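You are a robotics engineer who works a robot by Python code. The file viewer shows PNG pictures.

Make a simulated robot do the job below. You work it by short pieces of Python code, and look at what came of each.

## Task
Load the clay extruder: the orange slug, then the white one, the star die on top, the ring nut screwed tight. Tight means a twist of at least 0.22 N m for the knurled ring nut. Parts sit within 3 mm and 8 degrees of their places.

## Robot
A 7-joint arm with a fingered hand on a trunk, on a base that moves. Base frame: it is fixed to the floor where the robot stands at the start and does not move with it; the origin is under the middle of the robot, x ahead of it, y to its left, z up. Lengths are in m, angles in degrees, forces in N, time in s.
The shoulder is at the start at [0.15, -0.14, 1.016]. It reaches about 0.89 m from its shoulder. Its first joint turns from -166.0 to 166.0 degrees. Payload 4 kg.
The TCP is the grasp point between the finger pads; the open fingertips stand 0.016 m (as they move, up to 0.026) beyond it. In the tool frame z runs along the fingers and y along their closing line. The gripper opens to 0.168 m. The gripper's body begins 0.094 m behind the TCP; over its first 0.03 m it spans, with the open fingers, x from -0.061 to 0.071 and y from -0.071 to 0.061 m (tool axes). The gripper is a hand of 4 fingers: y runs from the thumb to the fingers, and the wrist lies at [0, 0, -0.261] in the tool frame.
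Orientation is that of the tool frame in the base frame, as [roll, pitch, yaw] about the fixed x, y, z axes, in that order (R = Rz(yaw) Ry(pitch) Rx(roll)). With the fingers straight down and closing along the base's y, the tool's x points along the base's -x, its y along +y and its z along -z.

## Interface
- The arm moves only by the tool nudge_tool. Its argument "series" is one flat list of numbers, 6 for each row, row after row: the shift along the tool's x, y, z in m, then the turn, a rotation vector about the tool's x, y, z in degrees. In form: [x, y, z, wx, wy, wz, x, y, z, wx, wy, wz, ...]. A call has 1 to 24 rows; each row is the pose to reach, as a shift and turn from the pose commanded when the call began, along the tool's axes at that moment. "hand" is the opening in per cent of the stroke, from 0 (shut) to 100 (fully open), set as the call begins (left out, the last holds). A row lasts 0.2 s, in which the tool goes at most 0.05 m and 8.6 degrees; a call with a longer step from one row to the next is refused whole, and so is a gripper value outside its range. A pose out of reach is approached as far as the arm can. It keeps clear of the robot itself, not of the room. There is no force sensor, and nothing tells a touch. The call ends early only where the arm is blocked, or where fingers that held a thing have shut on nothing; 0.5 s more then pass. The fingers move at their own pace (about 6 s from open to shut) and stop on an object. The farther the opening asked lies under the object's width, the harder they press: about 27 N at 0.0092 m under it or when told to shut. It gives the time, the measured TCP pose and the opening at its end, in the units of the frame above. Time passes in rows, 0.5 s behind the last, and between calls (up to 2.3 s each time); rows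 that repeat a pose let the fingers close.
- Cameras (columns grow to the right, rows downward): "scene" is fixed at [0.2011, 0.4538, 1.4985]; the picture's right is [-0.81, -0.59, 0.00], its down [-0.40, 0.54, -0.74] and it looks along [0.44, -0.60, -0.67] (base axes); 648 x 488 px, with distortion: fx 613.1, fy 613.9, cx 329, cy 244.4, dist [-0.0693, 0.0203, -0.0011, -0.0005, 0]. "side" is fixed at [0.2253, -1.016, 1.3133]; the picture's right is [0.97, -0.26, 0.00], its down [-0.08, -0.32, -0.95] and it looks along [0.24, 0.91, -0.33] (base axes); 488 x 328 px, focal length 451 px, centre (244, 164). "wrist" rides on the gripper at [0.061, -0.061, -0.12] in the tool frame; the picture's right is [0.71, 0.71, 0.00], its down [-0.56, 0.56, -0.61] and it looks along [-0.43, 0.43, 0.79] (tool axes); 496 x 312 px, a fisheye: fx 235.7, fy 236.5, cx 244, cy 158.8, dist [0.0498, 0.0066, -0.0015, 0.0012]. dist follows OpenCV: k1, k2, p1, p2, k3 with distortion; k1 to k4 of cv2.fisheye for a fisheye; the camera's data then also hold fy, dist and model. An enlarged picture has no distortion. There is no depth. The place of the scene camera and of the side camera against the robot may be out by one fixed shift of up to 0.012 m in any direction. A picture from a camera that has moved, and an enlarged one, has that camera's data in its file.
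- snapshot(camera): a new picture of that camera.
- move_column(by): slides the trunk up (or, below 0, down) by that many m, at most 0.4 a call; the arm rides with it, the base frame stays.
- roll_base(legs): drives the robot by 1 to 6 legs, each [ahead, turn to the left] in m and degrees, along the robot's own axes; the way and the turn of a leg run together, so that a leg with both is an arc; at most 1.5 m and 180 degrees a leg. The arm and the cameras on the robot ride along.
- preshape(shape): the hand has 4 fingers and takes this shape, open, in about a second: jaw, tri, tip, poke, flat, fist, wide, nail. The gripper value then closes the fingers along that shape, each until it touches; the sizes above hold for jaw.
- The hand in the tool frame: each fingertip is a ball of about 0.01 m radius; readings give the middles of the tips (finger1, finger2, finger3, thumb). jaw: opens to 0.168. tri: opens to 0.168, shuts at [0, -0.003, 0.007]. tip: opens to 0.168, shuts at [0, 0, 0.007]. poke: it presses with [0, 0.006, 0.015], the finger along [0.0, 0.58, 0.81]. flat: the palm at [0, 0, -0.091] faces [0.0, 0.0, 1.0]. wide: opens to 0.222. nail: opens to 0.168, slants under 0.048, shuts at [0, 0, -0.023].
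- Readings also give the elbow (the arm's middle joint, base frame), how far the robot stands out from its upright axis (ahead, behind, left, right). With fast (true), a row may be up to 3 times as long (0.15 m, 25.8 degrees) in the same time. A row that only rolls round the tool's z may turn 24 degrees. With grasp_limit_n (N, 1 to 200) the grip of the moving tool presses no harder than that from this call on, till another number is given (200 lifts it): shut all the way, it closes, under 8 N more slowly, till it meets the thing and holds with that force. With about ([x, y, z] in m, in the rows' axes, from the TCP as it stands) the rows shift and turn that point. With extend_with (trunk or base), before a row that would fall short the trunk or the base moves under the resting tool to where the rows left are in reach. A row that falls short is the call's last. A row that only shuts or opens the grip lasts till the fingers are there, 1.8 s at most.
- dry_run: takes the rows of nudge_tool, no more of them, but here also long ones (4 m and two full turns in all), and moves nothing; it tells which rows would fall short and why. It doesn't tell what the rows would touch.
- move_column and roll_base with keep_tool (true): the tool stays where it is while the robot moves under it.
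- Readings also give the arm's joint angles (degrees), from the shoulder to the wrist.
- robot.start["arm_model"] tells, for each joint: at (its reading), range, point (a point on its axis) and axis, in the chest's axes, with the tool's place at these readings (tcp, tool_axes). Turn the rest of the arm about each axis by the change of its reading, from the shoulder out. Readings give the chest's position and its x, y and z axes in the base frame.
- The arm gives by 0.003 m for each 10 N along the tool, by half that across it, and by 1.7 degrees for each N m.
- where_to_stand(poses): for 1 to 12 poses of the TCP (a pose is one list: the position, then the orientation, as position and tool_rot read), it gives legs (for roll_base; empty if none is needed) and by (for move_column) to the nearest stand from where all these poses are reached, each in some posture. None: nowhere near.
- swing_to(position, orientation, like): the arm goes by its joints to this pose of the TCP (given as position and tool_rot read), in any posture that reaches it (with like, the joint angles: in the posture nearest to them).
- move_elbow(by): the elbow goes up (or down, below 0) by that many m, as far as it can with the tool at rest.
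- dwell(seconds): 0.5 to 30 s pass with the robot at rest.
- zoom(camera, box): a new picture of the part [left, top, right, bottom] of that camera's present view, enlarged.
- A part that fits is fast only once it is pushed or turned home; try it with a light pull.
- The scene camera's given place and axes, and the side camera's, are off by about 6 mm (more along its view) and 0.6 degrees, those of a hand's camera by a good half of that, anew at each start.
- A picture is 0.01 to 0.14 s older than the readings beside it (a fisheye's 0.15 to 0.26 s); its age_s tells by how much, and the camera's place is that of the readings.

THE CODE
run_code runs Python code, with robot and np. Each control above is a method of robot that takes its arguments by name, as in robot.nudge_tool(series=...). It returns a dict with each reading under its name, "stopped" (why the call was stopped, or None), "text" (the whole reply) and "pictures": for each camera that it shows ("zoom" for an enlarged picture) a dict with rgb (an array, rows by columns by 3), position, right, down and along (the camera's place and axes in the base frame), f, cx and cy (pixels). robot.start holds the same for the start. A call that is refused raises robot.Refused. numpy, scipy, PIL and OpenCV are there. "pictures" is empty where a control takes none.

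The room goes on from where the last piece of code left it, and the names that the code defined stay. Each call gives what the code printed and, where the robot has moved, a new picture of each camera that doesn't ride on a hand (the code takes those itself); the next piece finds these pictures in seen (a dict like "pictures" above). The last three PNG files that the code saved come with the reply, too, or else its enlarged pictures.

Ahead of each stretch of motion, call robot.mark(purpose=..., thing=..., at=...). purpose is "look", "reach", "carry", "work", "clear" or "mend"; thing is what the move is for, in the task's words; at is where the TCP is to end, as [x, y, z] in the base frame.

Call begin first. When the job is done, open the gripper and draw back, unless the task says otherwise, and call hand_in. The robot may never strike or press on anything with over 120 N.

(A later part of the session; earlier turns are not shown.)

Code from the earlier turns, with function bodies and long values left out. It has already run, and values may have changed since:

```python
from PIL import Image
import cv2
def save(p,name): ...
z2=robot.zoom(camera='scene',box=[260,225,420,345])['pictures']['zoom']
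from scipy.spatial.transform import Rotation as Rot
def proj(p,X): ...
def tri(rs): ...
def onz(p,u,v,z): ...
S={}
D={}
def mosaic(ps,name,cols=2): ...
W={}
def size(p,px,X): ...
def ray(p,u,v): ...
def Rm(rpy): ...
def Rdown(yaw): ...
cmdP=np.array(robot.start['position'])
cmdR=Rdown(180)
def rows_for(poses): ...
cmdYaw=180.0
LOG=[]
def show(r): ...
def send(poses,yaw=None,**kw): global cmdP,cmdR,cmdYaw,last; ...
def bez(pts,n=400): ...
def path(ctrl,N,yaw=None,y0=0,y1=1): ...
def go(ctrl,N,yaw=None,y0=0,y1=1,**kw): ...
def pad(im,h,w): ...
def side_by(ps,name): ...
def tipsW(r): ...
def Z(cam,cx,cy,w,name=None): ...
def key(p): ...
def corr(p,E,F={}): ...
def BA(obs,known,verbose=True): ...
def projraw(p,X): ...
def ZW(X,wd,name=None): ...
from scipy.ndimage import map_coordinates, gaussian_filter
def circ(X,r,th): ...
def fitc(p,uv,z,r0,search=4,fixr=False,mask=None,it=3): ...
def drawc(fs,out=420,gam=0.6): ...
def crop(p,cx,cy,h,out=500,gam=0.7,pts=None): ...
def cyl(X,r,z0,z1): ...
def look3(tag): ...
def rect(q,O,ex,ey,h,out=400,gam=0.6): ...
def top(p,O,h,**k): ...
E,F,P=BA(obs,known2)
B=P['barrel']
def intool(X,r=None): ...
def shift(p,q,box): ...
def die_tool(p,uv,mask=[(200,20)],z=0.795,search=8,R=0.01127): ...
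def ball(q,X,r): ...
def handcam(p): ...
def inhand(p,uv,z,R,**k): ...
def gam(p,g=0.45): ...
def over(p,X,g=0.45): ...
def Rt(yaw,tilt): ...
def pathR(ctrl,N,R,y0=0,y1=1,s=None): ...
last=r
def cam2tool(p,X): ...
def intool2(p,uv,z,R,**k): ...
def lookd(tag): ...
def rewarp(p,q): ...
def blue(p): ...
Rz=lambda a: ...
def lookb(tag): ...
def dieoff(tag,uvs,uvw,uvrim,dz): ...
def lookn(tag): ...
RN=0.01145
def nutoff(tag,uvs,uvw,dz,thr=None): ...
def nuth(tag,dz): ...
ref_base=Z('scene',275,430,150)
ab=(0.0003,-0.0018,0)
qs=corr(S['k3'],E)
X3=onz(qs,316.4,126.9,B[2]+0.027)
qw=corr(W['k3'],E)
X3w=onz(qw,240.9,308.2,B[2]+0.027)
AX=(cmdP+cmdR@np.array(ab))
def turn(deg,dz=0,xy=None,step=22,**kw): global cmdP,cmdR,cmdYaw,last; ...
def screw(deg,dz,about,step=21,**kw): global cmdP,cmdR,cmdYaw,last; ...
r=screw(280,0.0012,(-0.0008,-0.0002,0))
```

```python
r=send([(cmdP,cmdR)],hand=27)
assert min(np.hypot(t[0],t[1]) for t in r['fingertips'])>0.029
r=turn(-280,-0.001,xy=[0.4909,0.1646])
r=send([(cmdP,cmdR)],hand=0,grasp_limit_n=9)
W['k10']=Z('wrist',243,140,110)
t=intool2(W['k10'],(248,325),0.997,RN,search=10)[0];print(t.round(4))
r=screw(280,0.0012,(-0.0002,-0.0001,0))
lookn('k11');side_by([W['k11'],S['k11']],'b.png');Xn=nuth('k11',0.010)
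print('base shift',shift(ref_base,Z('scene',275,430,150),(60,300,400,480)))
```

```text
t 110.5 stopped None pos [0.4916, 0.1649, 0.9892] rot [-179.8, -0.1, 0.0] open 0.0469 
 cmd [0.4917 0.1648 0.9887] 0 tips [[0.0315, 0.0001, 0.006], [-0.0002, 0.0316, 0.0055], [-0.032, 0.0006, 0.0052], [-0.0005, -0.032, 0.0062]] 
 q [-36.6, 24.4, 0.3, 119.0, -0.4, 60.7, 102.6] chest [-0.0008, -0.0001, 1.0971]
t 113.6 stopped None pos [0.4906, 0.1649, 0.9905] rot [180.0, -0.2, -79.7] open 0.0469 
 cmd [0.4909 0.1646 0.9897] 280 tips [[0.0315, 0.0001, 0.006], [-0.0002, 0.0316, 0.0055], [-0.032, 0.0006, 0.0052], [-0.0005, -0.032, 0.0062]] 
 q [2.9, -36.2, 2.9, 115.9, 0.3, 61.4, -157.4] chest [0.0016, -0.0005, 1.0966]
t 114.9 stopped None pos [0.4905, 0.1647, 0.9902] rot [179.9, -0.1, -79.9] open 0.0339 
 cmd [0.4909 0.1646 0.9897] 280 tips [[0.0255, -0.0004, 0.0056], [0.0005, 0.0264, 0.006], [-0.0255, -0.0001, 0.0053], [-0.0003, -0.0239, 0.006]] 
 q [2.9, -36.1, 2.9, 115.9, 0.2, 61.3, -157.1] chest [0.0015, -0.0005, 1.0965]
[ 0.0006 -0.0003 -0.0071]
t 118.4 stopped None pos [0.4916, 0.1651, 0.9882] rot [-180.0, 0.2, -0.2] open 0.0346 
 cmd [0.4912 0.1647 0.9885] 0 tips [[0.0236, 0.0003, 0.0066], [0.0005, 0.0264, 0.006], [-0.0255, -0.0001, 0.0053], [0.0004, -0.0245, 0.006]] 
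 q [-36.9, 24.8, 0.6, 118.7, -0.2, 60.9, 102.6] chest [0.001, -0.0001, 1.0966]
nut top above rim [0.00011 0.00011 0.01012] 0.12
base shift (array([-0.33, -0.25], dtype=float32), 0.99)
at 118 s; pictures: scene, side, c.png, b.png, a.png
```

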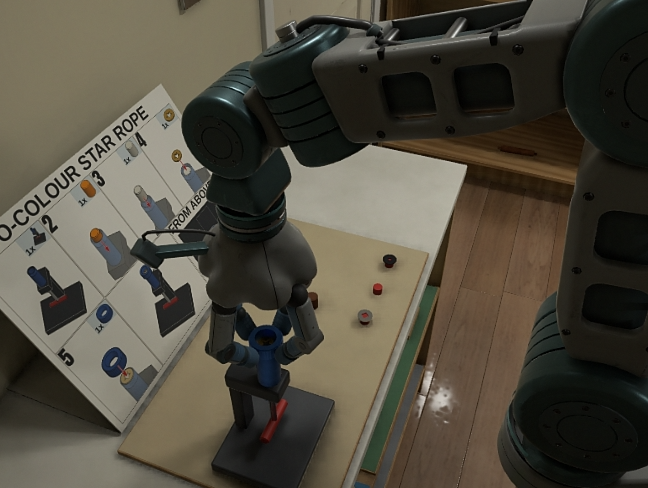

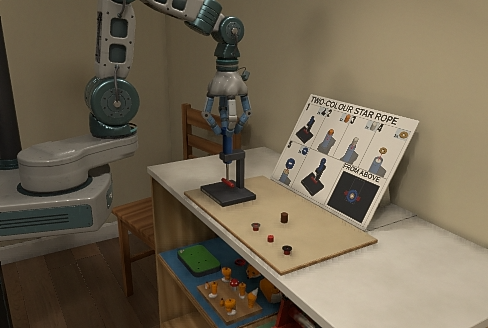

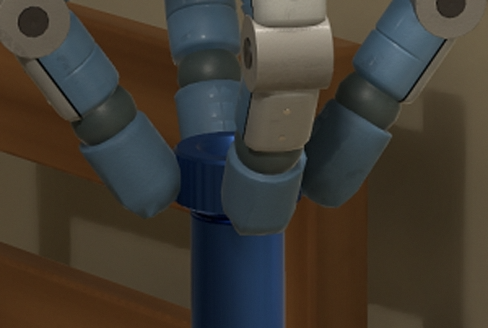

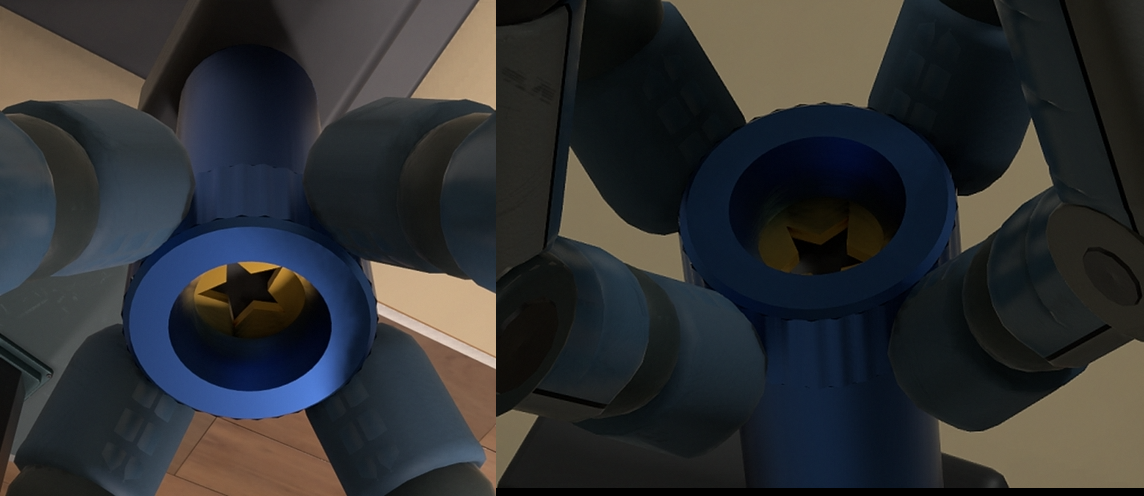

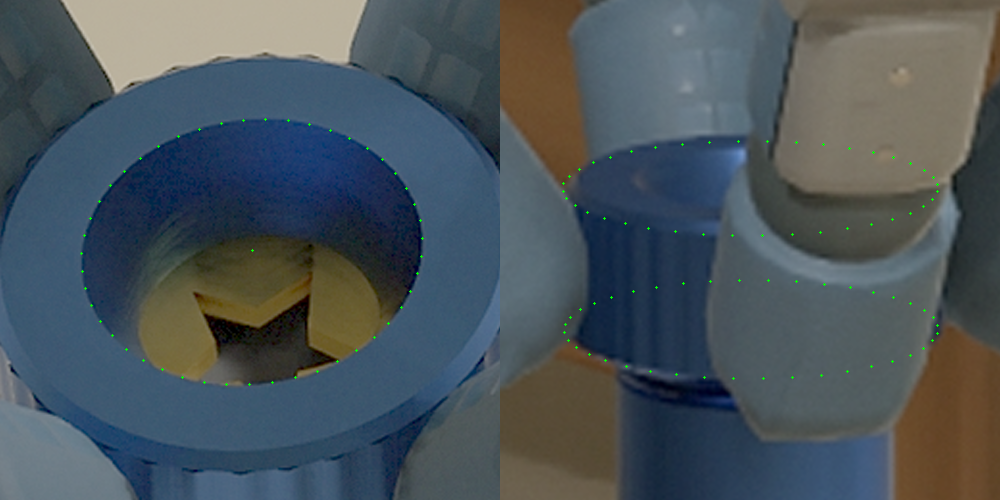

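```python
r=screw(45,0.0002,(-0.0002,-0.0001,0))
r=send([(cmdP,cmdR)],hand=27)
assert min(np.hypot(t[0],t[1]) for t in r['fingertips'])>0.029
r=turn(-315,0,xy=[0.4909,0.1646])
r=send([(cmdP,cmdR)],hand=0,grasp_limit_n=9)
W['k12']=Z('wrist',243,140,110)
r=screw(180,0.0008,(-0.0001,-0.0001,0))
lookn('k13');side_by([W['k12'],W['k13'],S['k13']],'b.png');Xn=nuth('k13',0.009)
print('base shift',shift(ref_base,Z('scene',275,430,150),(60,300,400,480)))
```

```text
t 120.7 stopped None pos [0.4918, 0.1648, 0.9881] rot [179.9, 0.0, -44.9] open 0.0347 
 cmd [0.491  0.1646 0.9883] -45 tips [[0.0236, 0.0003, 0.0066], [0.0005, 0.0264, 0.006], [-0.0255, -0.0001, 0.0053], [-0.0001, -0.0242, 0.0054]] 
 q [-42.9, 33.2, 2.1, 116.9, 0.3, 61.0, 144.3] chest [0.0014, -0.0003, 1.0966]
t 122.8 stopped None pos [0.4918, 0.1636, 0.9889] rot [179.9, 0.0, -45.0] open 0.0462 
 cmd [0.491  0.1646 0.9883] -45 tips [[0.032, -0.0001, 0.0067], [-0.0001, 0.0321, 0.0059], [-0.0306, 0.0003, 0.0072], [-0.0005, -0.0317, 0.0065]] 
 q [-42.8, 33.2, 2.1, 116.8, 0.3, 61.1, 144.3] chest [0.001, -0.0005, 1.0967]
t 126.5 stopped None pos [0.4907, 0.1639, 0.9897] rot [-179.9, -0.1, -89.7] open 0.0466 
 cmd [0.4909 0.1646 0.9883] 270 tips [[0.032, -0.0001, 0.0067], [-0.0001, 0.0321, 0.0059], [-0.032, 0.0003, 0.0065], [-0.0005, -0.0317, 0.0065]] 
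 q [1.2, -33.7, 2.0, 116.9, 0.1, 61.1, -147.9] chest [0.0009, -0.0006, 1.0971]
t 127.7 stopped None pos [0.4908, 0.164, 0.9894] rot [-180.0, -0.2, -90.1] open 0.0323 
 cmd [0.4909 0.1646 0.9883] 270 tips [[0.0237, -0.0002, 0.0072], [0.0001, 0.0241, 0.006], [-0.0238, -0.0003, 0.0066], [0.0014, -0.0251, 0.0062]] 
 q [1.1, -33.6, 2.0, 117.0, 0.1, 61.1, -147.6] chest [0.001, -0.0005, 1.0971]
t 130.1 stopped None pos [0.4916, 0.1632, 0.9877] rot [-179.9, -0.3, 90.0] open 0.0324 
 cmd [0.4911 0.1648 0.9875] 90 tips [[0.0237, -0.0002, 0.0072], [0.0001, 0.0241, 0.006], [-0.0238, -0.0003, 0.0066], [0.0014, -0.0251, 0.0062]] 
 q [-24.3, 5.9, -1.5, 121.2, -0.6, 60.3, 19.0] chest [0.0007, -0.0002, 1.0968]
nut top above rim [9.00e-05 9.00e-05 9.25e-03] 0.22
base shift (array([-0.09, -0.74], dtype=float32), 0.997)
at 130 s; pictures: scene, side, c.png, b.png, a.png
```

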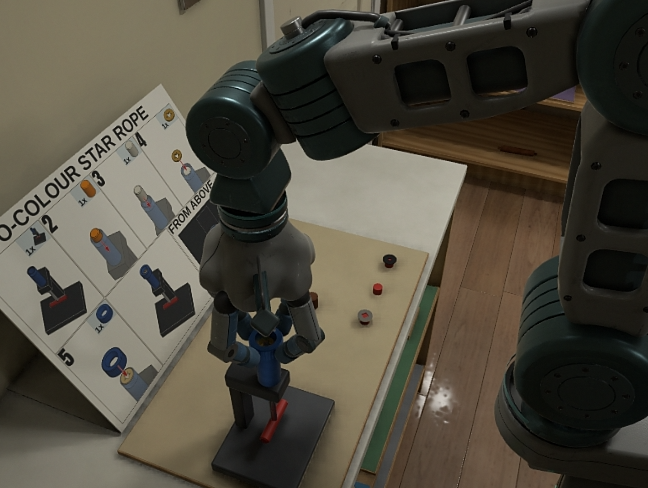

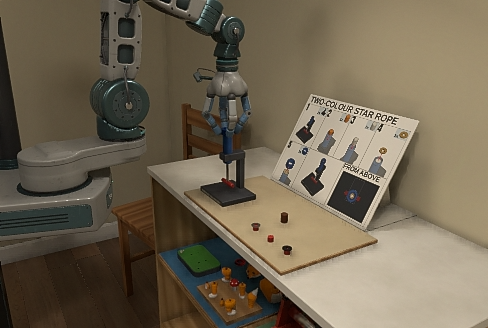

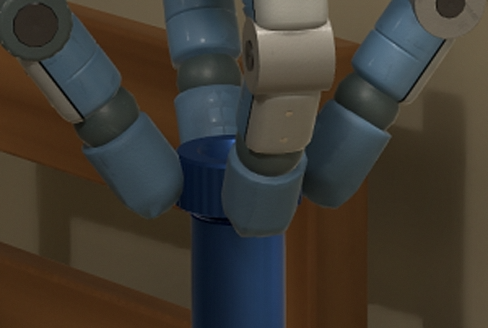

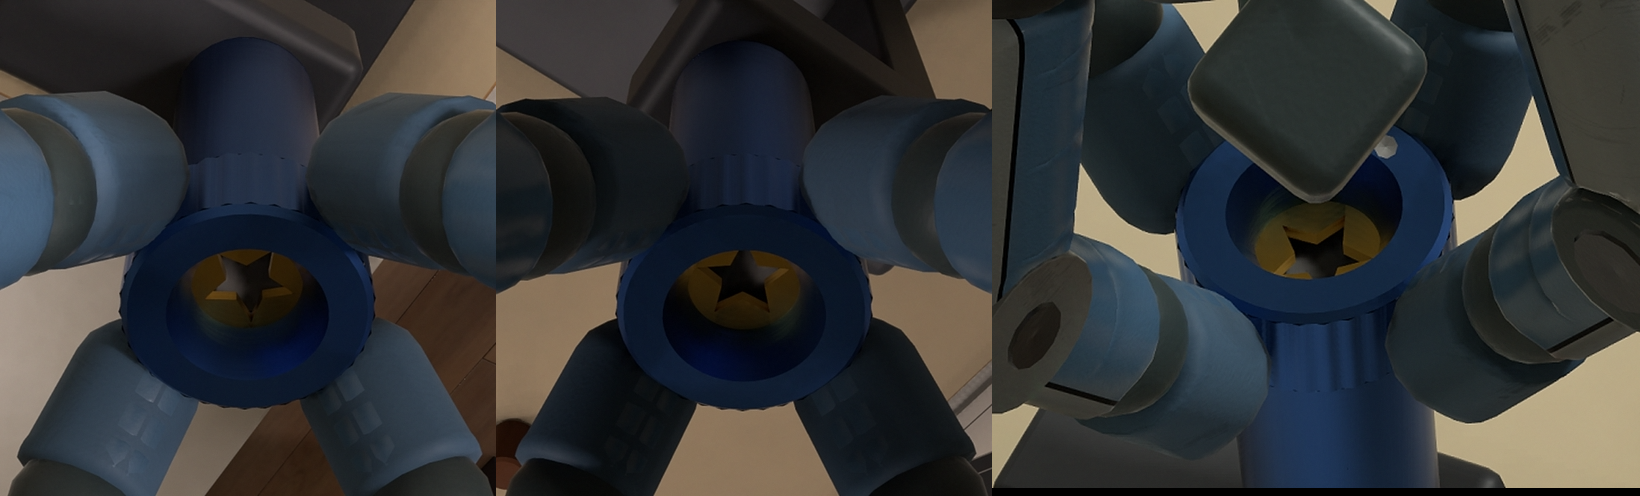

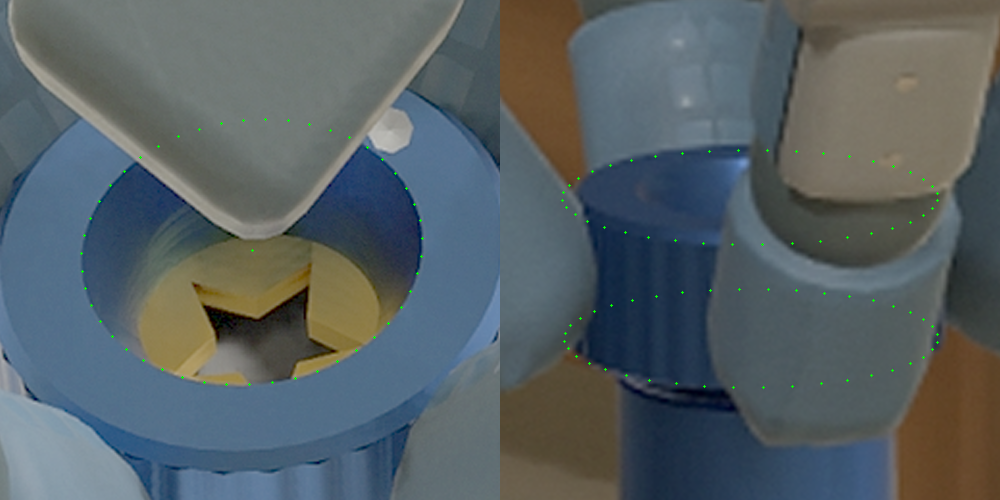

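```python
def unwrap(tag,uv=(247,312)):
    p=W[tag];q=handcam(p);X,f=inhand(p,uv,0.005,RN,search=8)
    rows=[]
    for lo,hi,rr,zz in [(185,265,np.linspace(0.018,0.018,70),np.linspace(0.0005,-0.017,70)),(15,75,np.linspace(0.0165,0.0195,30),np.full(30,-0.001))]:
        th=np.radians(np.arange(lo,lo+80,0.1))
        uvv=np.stack([proj(q,circ(X+[0,0,z],r_,th)) for r_,z in zip(rr,zz)]).astype(np.float32)-.5
        im=cv2.remap(p['rgb'],uvv[...,0],uvv[...,1],cv2.INTER_CUBIC).astype(float);im=im/np.percentile(im,99);rows.append((255*np.clip(im,0,1)**0.8).astype(np.uint8))
    out=np.vstack(rows+[np.full((6,800,3),255,np.uint8)])
    g=rows[0][3:12,220:580].astype(float).mean((0,2));g-=gaussian_filter(g,50);x=np.arange(220,580)*0.1
    amp=[(abs((g*np.exp(-1j*np.radians(x*n))).sum()),n) for n in range(24,72)];n=max(amp)[1]
    ph=lambda n:-np.degrees(np.angle((g*np.exp(-1j*np.radians((x-40)*n))).sum()))/n
    print(tag,X.round(4),'N',n,'phase',round(ph(40),2))
    return out
r=screw(25,0.0001,(-0.0001,-0.0001,0),step=10)
lookn('k14');side_by([W['k13'],W['k14'],S['k14']],'b.png');Xn=nuth('k14',0.009)
print('base shift',shift(ref_base,Z('scene',275,430,150),(60,300,400,480)))
Image.fromarray(np.vstack([unwrap(k) for k in ('k12','k13','k14')])).save('c.png')
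```

```text
t 131.3 stopped None pos [0.4915, 0.1633, 0.9875] rot [179.9, -0.1, 64.8] open 0.0326 
 cmd [0.4911 0.1647 0.9874] 65 tips [[0.0239, 0.0, 0.0064], [0.0001, 0.0241, 0.006], [-0.0238, -0.0003, 0.0066], [0.0014, -0.0251, 0.0062]] 
 q [-28.2, 11.3, -1.3, 121.0, 0.1, 60.2, 42.0] chest [0.0009, -0.0005, 1.0968]
nut top above rim [9.00e-05 9.00e-05 9.11e-03] 0.27
base shift (array([-0.12, -0.5 ], dtype=float32), 0.966)
k12 [ 0.0003 -0.0007  0.0061] N 36 phase 3.3
k13 [ 0.0001 -0.0007  0.0065] N 35 phase 4.36
k14 [ 0.0003 -0.0007  0.0064] N 35 phase 3.71
at 131 s; pictures: scene, side, b.png, a.png, c.png
```

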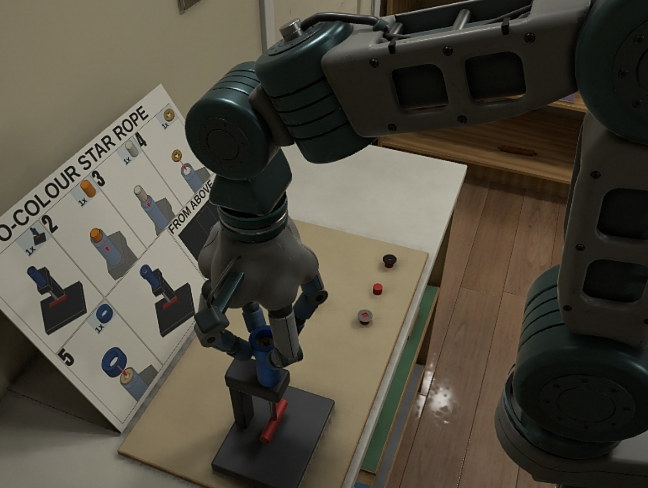

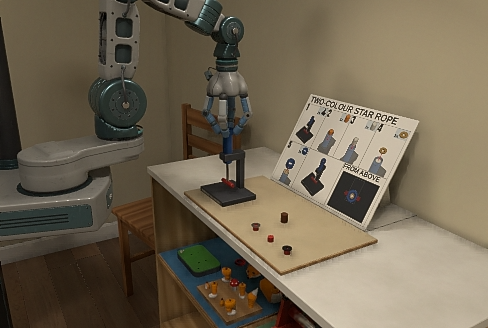

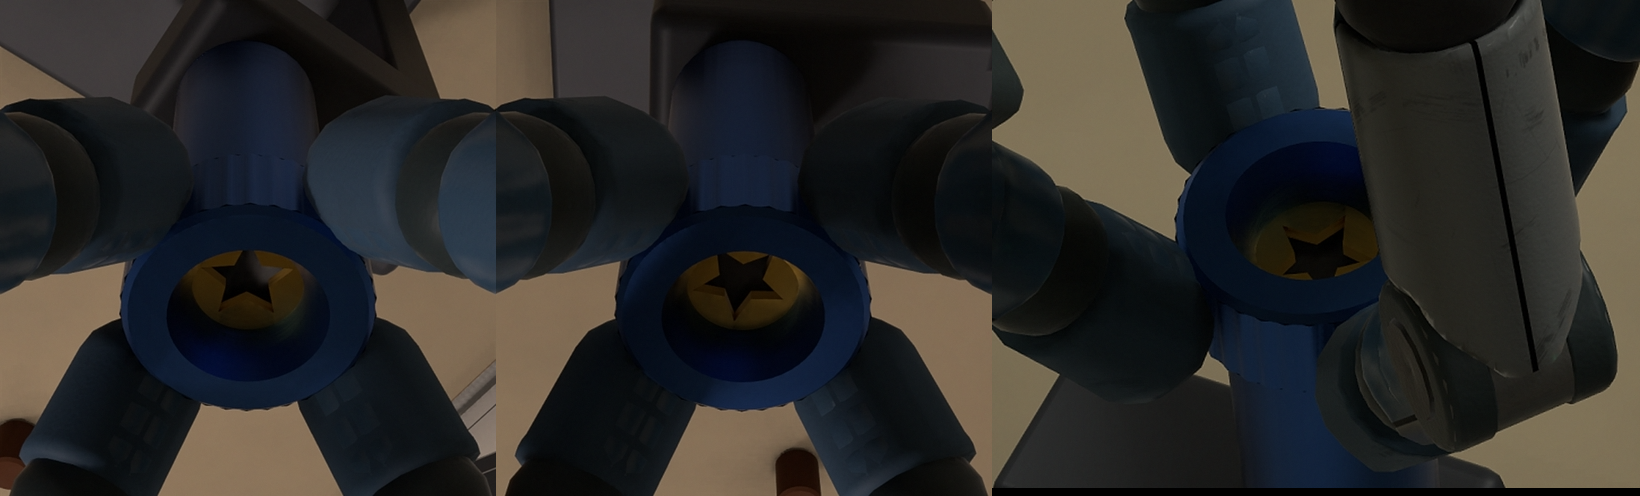

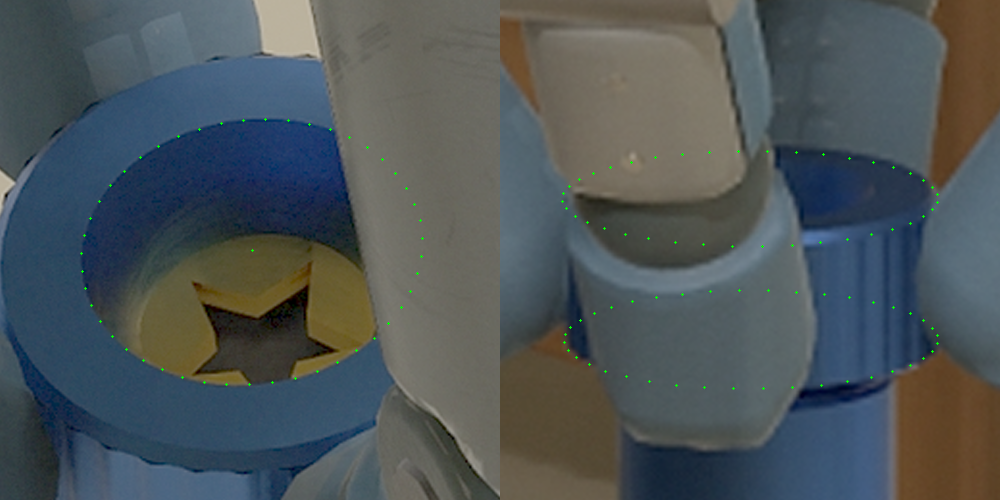

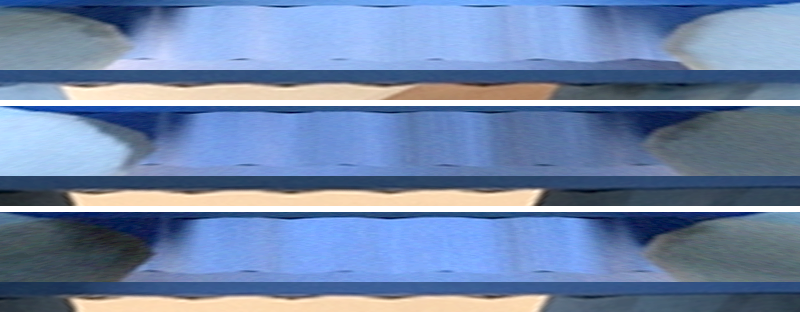

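```python
def unwrap(tag,uv=(247,312)):
    p=W[tag];q=handcam(p);X,f=inhand(p,uv,0.005,RN,search=8)
    rows=[]
    for lo,rr,zz in [(185,np.linspace(0.018,0.018,70),np.linspace(0.0005,-0.017,70)),(5,np.linspace(0.0170,0.0190,40),np.full(40,-0.001))]:
        th=np.radians(np.arange(lo,lo+80,0.1))
        uvv=np.stack([proj(q,circ(X+[0,0,z],r_,th)) for r_,z in zip(rr,zz)]).astype(np.float32)-.5
        im=cv2.remap(p['rgb'],uvv[...,0],uvv[...,1],cv2.INTER_CUBIC).astype(float);im=im/np.percentile(im,99);rows.append((255*np.clip(im,0,1)**0.8).astype(np.uint8))
    g=-rows[1][:,200:600,0].astype(float).mean(0);x=np.arange(200,600)*0.1;g-=np.polyval(np.polyfit(x,g,2),x)
    print(tag,X.round(4),'knurl phase',round((-np.degrees(np.angle((g*np.exp(-1j*np.radians(x*36))).sum()))/36),2))
    return np.vstack(rows+[np.full((6,800,3),255,np.uint8)])
def baserot():
    a=cv2.cvtColor(top(ref_base,[0.49,0.165,0.811],0.11,out=600),cv2.COLOR_RGB2GRAY);p=Z('scene',275,430,150);b=cv2.cvtColor(top(p,[0.49,0.165,0.811],0.11,out=600),cv2.COLOR_RGB2GRAY)
    print('base corners',shift(ref_base,p,(40,370,130,460)),shift(ref_base,p,(530,80,620,190)))
tags=['k12','k13','k14']
def step(deg,tag,dz=0.0001,**kw):
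    r=screw(deg,dz,(-0.0001,-0.0001,0),step=10,**kw)
    lookn(tag);side_by([W[tags[-1]],W[tag],S[tag]],'b.png');nuth(tag,0.009);baserot();tags.append(tag)
    Image.fromarray(np.vstack([unwrap(k) for k in tags[-4:]])).save('c.png')
step(25,'k15')
```

```text
t 132.7 stopped None pos [0.4914, 0.1631, 0.9874] rot [179.9, 0.1, 40.1] open 0.0326 
 cmd [0.4911 0.1647 0.9873] 40 tips [[0.0239, 0.0, 0.0064], [0.0001, 0.0241, 0.006], [-0.0238, -0.0003, 0.0066], [0.0014, -0.0251, 0.0062]] 
 q [-31.7, 16.7, -0.7, 120.2, 0.2, 60.4, 64.7] chest [0.0009, -0.0006, 1.0968]
nut top above rim [0.00011 0.00011 0.00905] 0.54
base corners (array([-0.09,  0.36], dtype=float32), 0.969) (array([-0.06, -0.22], dtype=float32), 0.995)
k12 [ 0.0003 -0.0007  0.0061] knurl phase -1.34
k13 [ 0.0001 -0.0007  0.0065] knurl phase -0.93
k14 [ 0.0003 -0.0007  0.0064] knurl phase -0.74
k15 [ 0.0005 -0.0004  0.0061] knurl phase -0.02
at 133 s; pictures: scene, side, b.png, a.png, c.png
```

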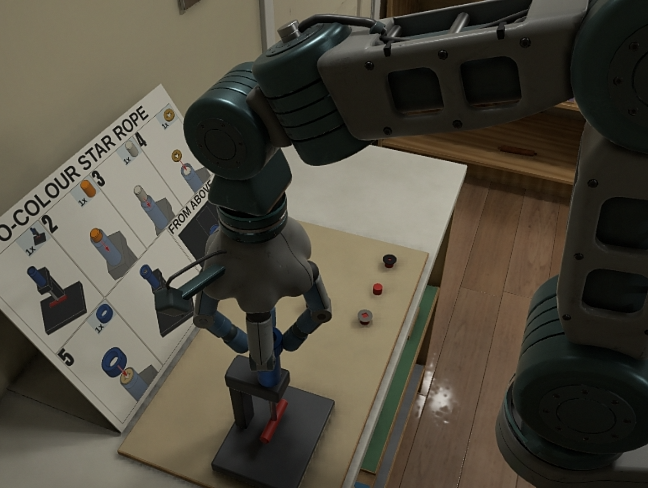

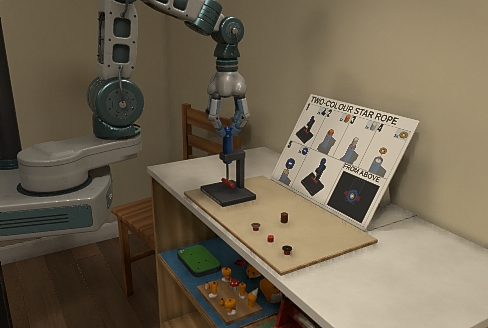

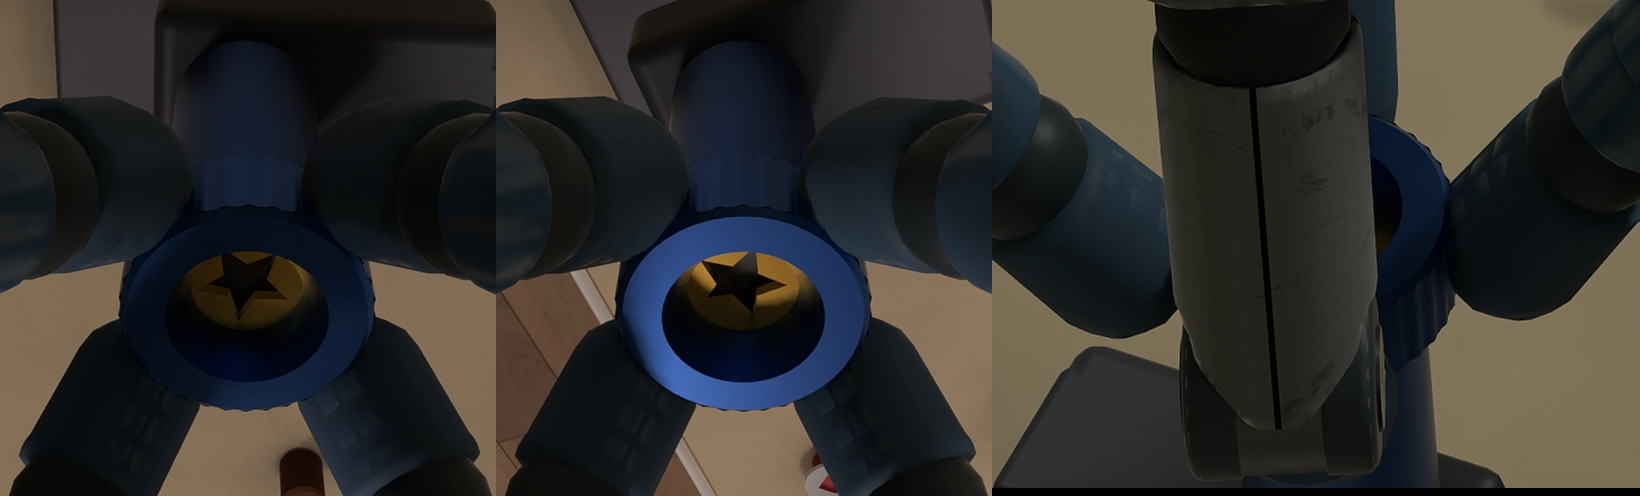

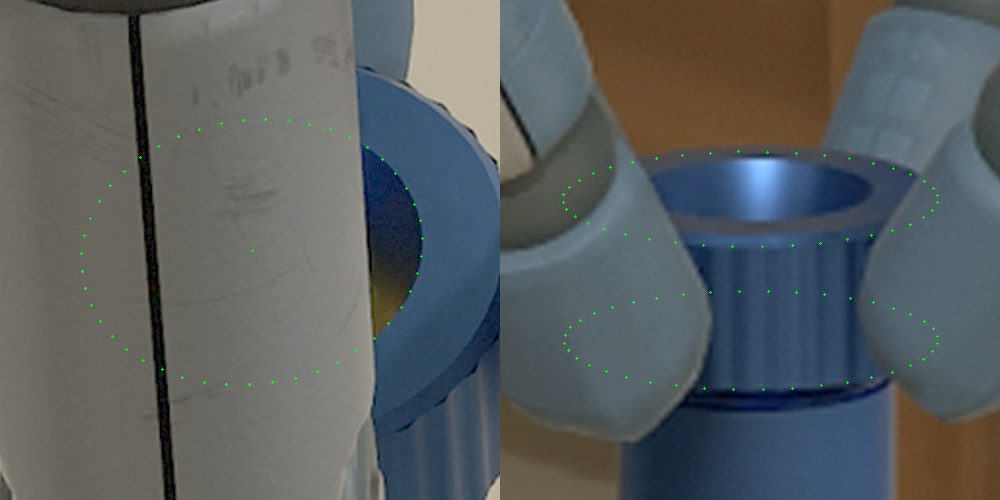

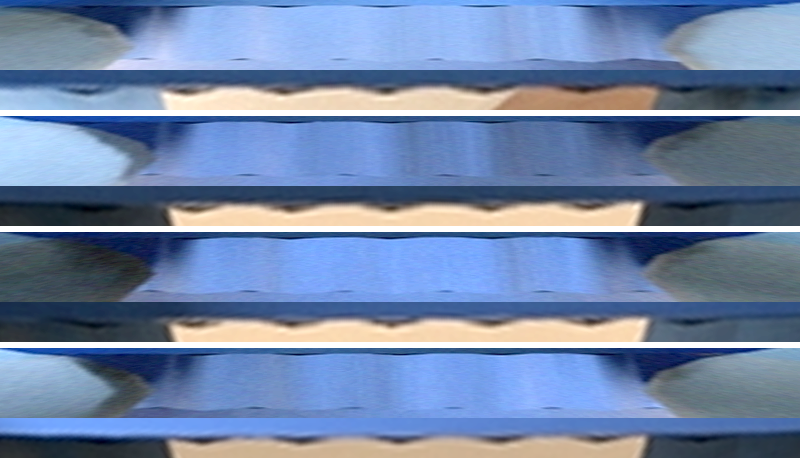

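```python
step(25,'k16')
```

```text
t 134.0 stopped None pos [0.4915, 0.1631, 0.9874] rot [-180.0, 0.2, 15.7] open 0.0326 
 cmd [0.4911 0.1646 0.9872] 15 tips [[0.0239, 0.0, 0.0064], [0.0001, 0.0241, 0.006], [-0.0238, -0.0003, 0.0066], [0.0014, -0.0251, 0.0062]] 
 q [-35.1, 21.9, 0.2, 119.3, 0.1, 60.7, 87.4] chest [0.0009, -0.0006, 1.0968]
nut top above rim [0.00015 0.00015 0.0089 ] 0.18
base corners (array([-0.08, -0.86], dtype=float32), 0.989) (array([-0.04,  0.13], dtype=float32), 0.999)
k13 [ 0.0001 -0.0007  0.0065] knurl phase -0.93
k14 [ 0.0003 -0.0007  0.0064] knurl phase -0.74
k15 [ 0.0005 -0.0004  0.0061] knurl phase -0.02
k16 [ 0.0008 -0.0004  0.0059] knurl phase 3.63
at 134 s; pictures: scene, side, b.png, a.png, c.png
```

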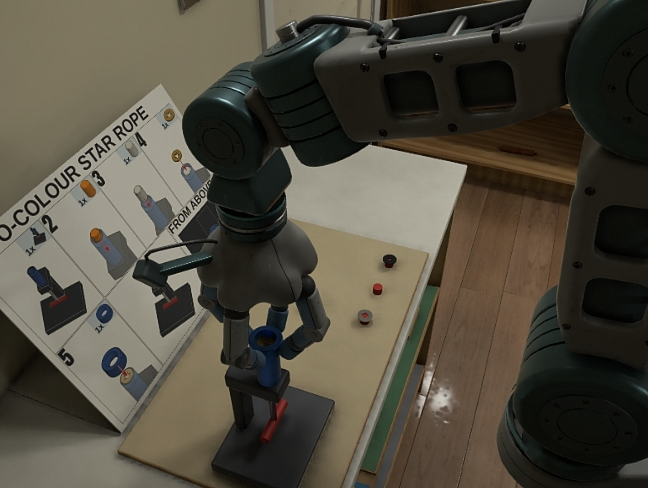

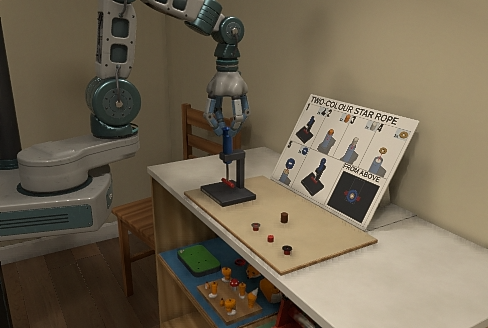

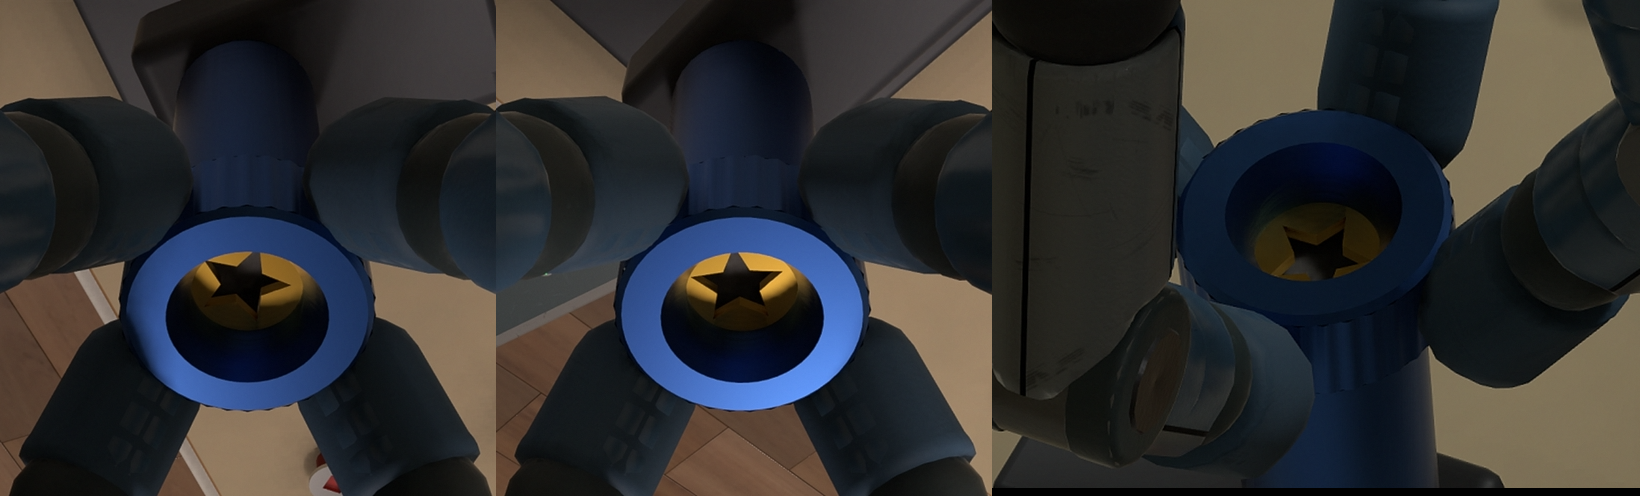

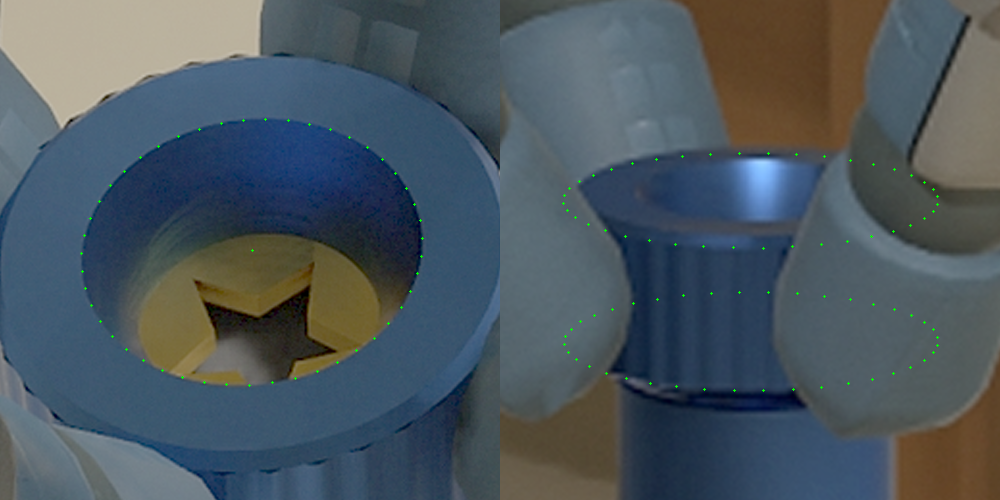

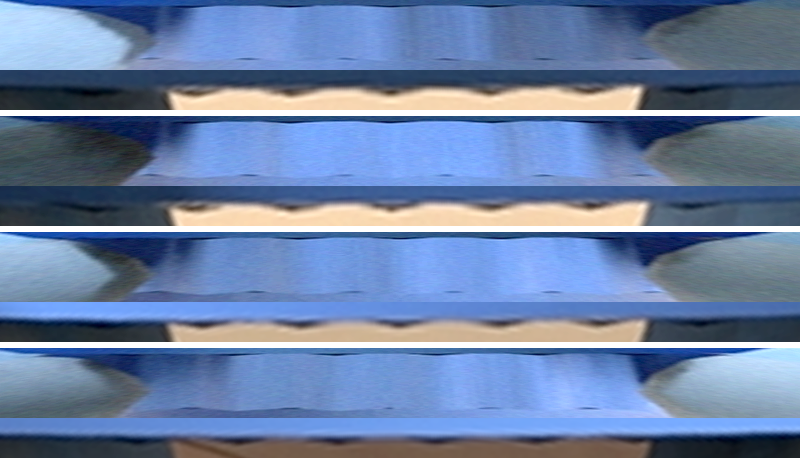

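```python
r=screw(13,0.00005,(-0.0001,-0.0001,0),step=4,hand=0,grasp_limit_n=13)
tag='k17'
lookn(tag);side_by([S['k16'],S[tag]],'b.png');nuth(tag,0.009);baserot();tags.append(tag)
Image.fromarray(np.vstack([unwrap(k) for k in tags[-4:]])).save('c.png')
```

```text
t 135.7 stopped None pos [0.4915, 0.1632, 0.9875] rot [-179.8, 0.1, 3.1] open 0.0327 
 cmd [0.4911 0.1646 0.9872] 2 tips [[0.0239, 0.0, 0.0064], [0.0001, 0.0241, 0.006], [-0.0238, -0.0003, 0.0066], [0.0014, -0.0251, 0.0062]] 
 q [-36.7, 24.6, 0.5, 118.9, -0.3, 60.7, 99.3] chest [0.0011, -0.0005, 1.0968]
nut top above rim [0.00017 0.00017 0.00883] 0.15
base corners (array([-0.92, -1.26], dtype=float32), 0.997) (array([0.11, 0.61], dtype=float32), 0.997)
k14 [ 0.0003 -0.0007  0.0064] knurl phase -0.74
k15 [ 0.0005 -0.0004  0.0061] knurl phase -0.02
k16 [ 0.0008 -0.0004  0.0059] knurl phase 3.63
k17 [ 0.0007 -0.0005  0.0061] knurl phase -2.97
at 136 s; pictures: scene, side, b.png, a.png, c.png
```

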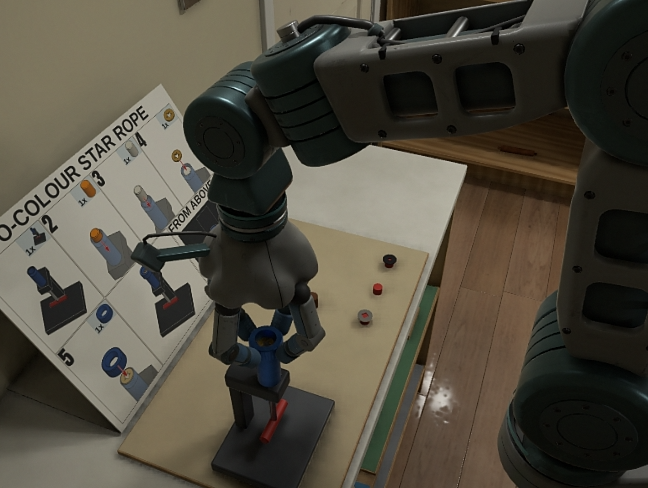

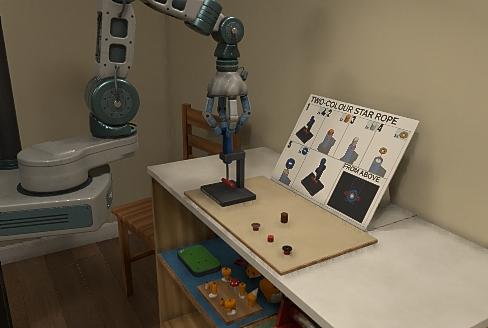

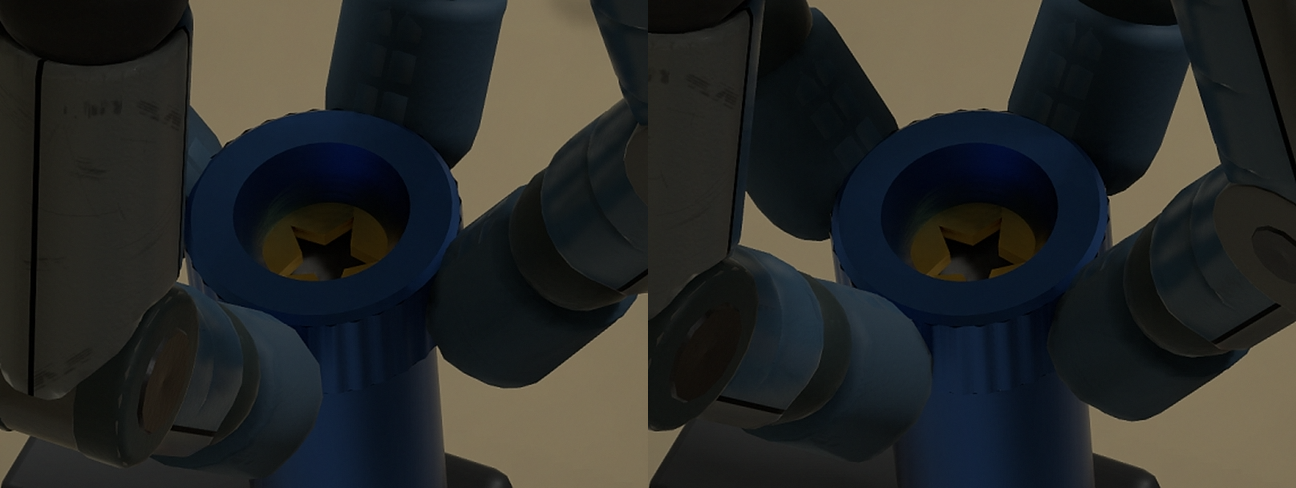

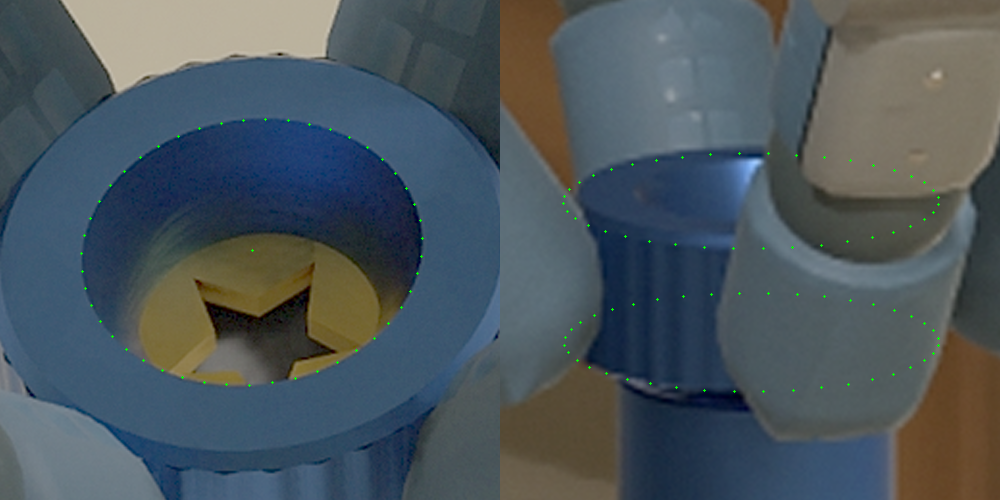

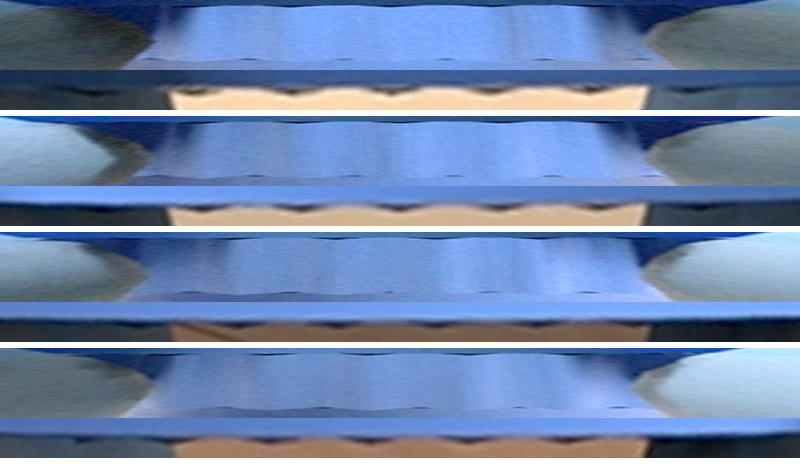

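```python
robot.mark(purpose='clear',thing='ring nut',at=[0.46,0.09,1.11])
r=send([(cmdP,cmdR)],hand=32)
assert min(np.hypot(t[0],t[1]) for t in r['fingertips'])>0.029
r=go([cmdP+[0,0,0.09],[0.46,0.09,1.11]],9,hand=60)
S['end']=Z('scene',266,342,80);D['end']=Z('side',228,130,50);nuth('end',0.009)
side_by([gam(S['end'],0.7),gam(D['end'],0.7)],'a.png')
zz=robot.zoom(camera='scene',box=[260,225,420,345])['pictures']['zoom'];side_by([z2,zz],'b.png');baserot()
```

```text
t 136.7 stopped None pos [0.4907, 0.1652, 0.989] rot [-179.9, 0.1, 2.3] open 0.0553 
 cmd [0.4911 0.1646 0.9872] 2 tips [[0.0362, 0.0, 0.0065], [0.0, 0.0356, 0.0064], [-0.0368, 0.0005, 0.0063], [0.0003, -0.0358, 0.0066]] 
 q [-36.8, 24.8, 0.4, 118.8, -0.3, 60.8, 100.1] chest [0.0009, -0.0005, 1.0968]
t 138.8 stopped None pos [0.4596, 0.0899, 1.1115] rot [-179.8, 0.0, 2.3] open 0.0998 
 cmd [0.46 0.09 1.11] 2 tips [[0.0591, 0.0006, 0.0071], [-0.0003, 0.0592, 0.0064], [-0.0586, 0.0001, 0.0064], [0.0001, -0.0602, 0.0063]] 
 q [-28.8, 27.6, -15.1, 109.6, -2.4, 85.5, 91.4] chest [0.001, -0.0006, 1.0968]
nut top above rim [0.00014 0.00014 0.00904] 0.15
base corners (array([-1.42, -1.04], dtype=float32), 0.961) (array([-0.01,  0.29], dtype=float32), 0.991)
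at 139 s; pictures: scene, side, a.png, b.png
```

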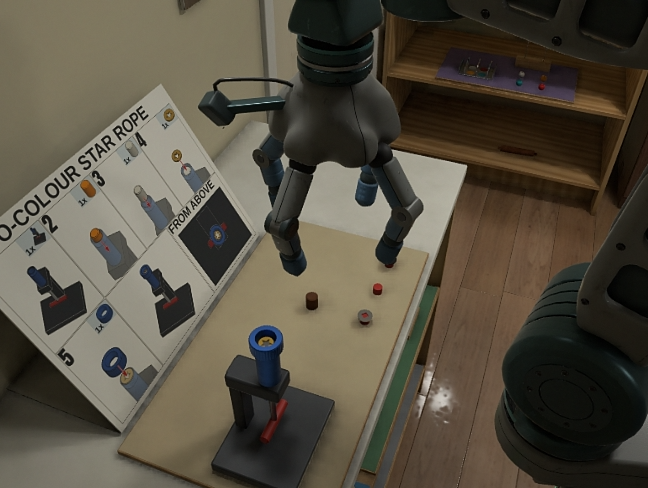

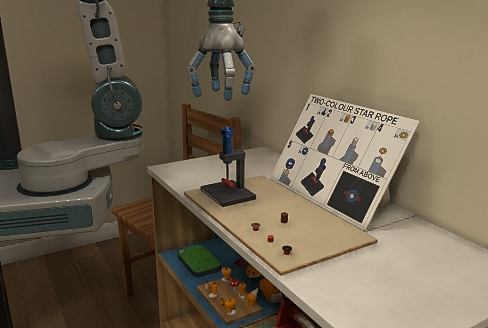

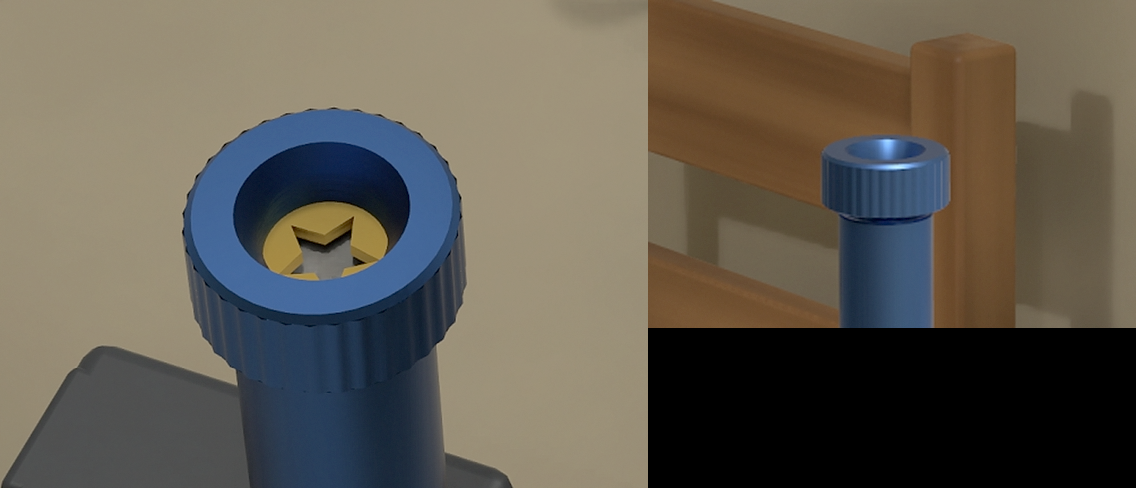

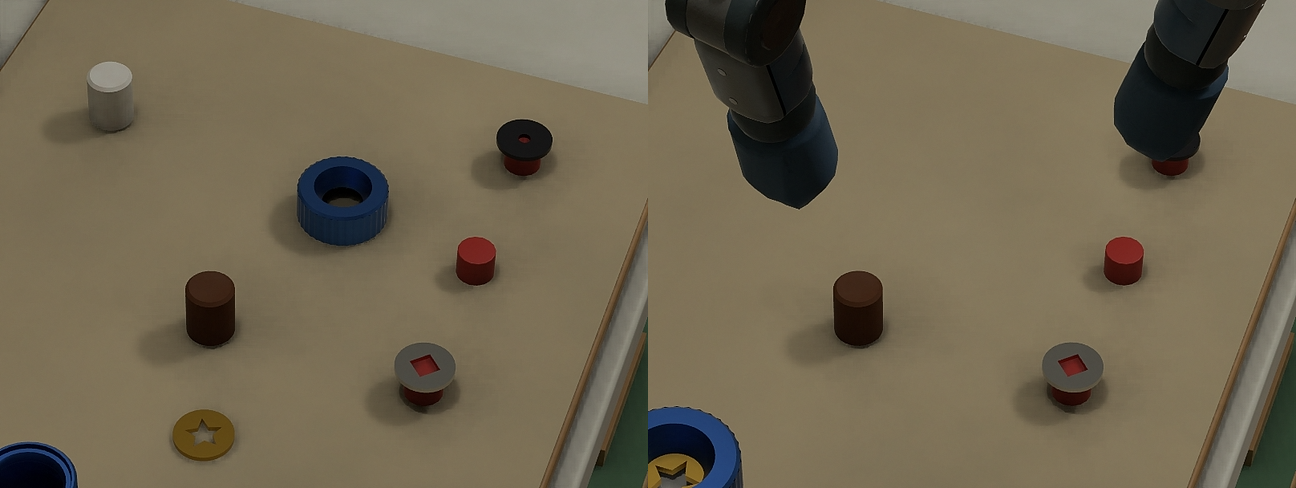

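```python
def worldknurl(tag):
    q=corr(S[tag],E);f=fitc(q,proj(q,B+[0,0,0.009])[0],B[2]+0.009,RN,search=4);X=f['X']
    th=np.radians(np.arange(105,175,0.1))
    uvv=np.stack([proj(q,circ(X+[0,0,z],0.018,th)) for z in np.linspace(0.001,-0.017,110)]).astype(np.float32)-.5
    im=cv2.remap(q['rgb'],uvv[...,0],uvv[...,1],cv2.INTER_CUBIC).astype(float);print(tag,f['uv'].round(2),f['r'])
    return np.vstack([(255*np.clip(im/np.percentile(im,99),0,1)**0.8).astype(np.uint8),np.full((5,700,3),255,np.uint8)])
Image.fromarray(np.vstack([worldknurl(k) for k in ('k13','k16','k17','end')])).save('a.png')
def edge(p):
    im=gaussian_filter(np.log(p['rgb'].astype(float)+6),(1,1,0));g=np.sqrt((np.gradient(im,axis=0)**2+np.gradient(im,axis=1)**2).sum(2));return dict(rgb=np.repeat((255*np.clip(g/0.25,0,1)).astype(np.uint8)[...,None],3,2))
print('star',shift(edge(S['k17']),edge(S['end']),(285,212,362,255)),'bracket',shift(edge(S['k15']),edge(S['end']),(30,335,150,440)))
side_by([crop(S[k],322,230,100,gam=g) for k,g in (('k17',0.5),('end',0.7))],'b.png')
```

```text
k13 [322.17 209.21] 0.011477670368531498
k16 [321.66 211.03] 0.011485847583002182
k17 [321.45 211.39] 0.011479258479556444
end [321.74 210.32] 0.011476210255420054
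star (array([ 0.17, -0.71], dtype=float32), 0.741) bracket (array([-0.09, -0.38], dtype=float32), 0.878)
at 139 s; pictures: a.png, b.png
```

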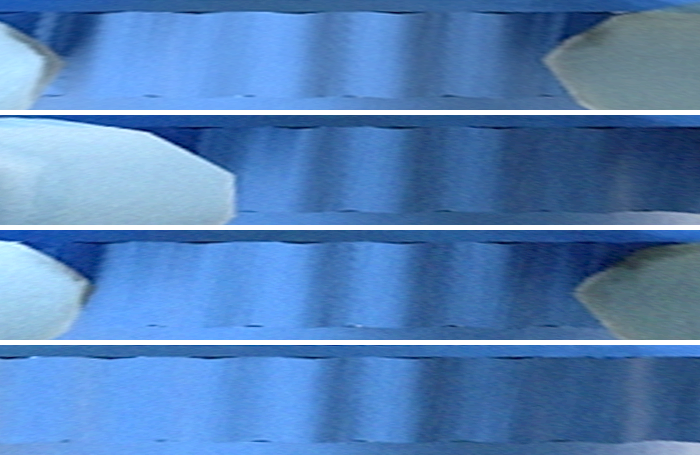

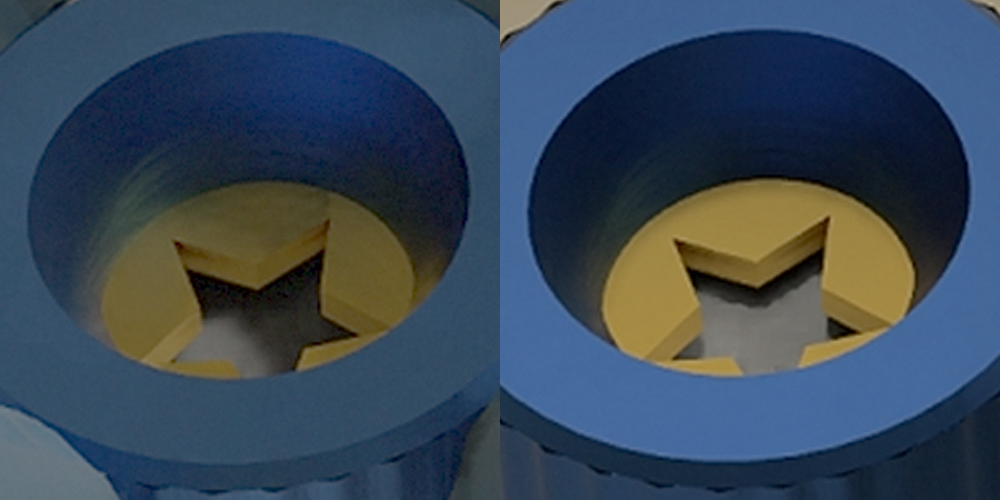

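Request:
hand_in()

```text
Handed in.
```

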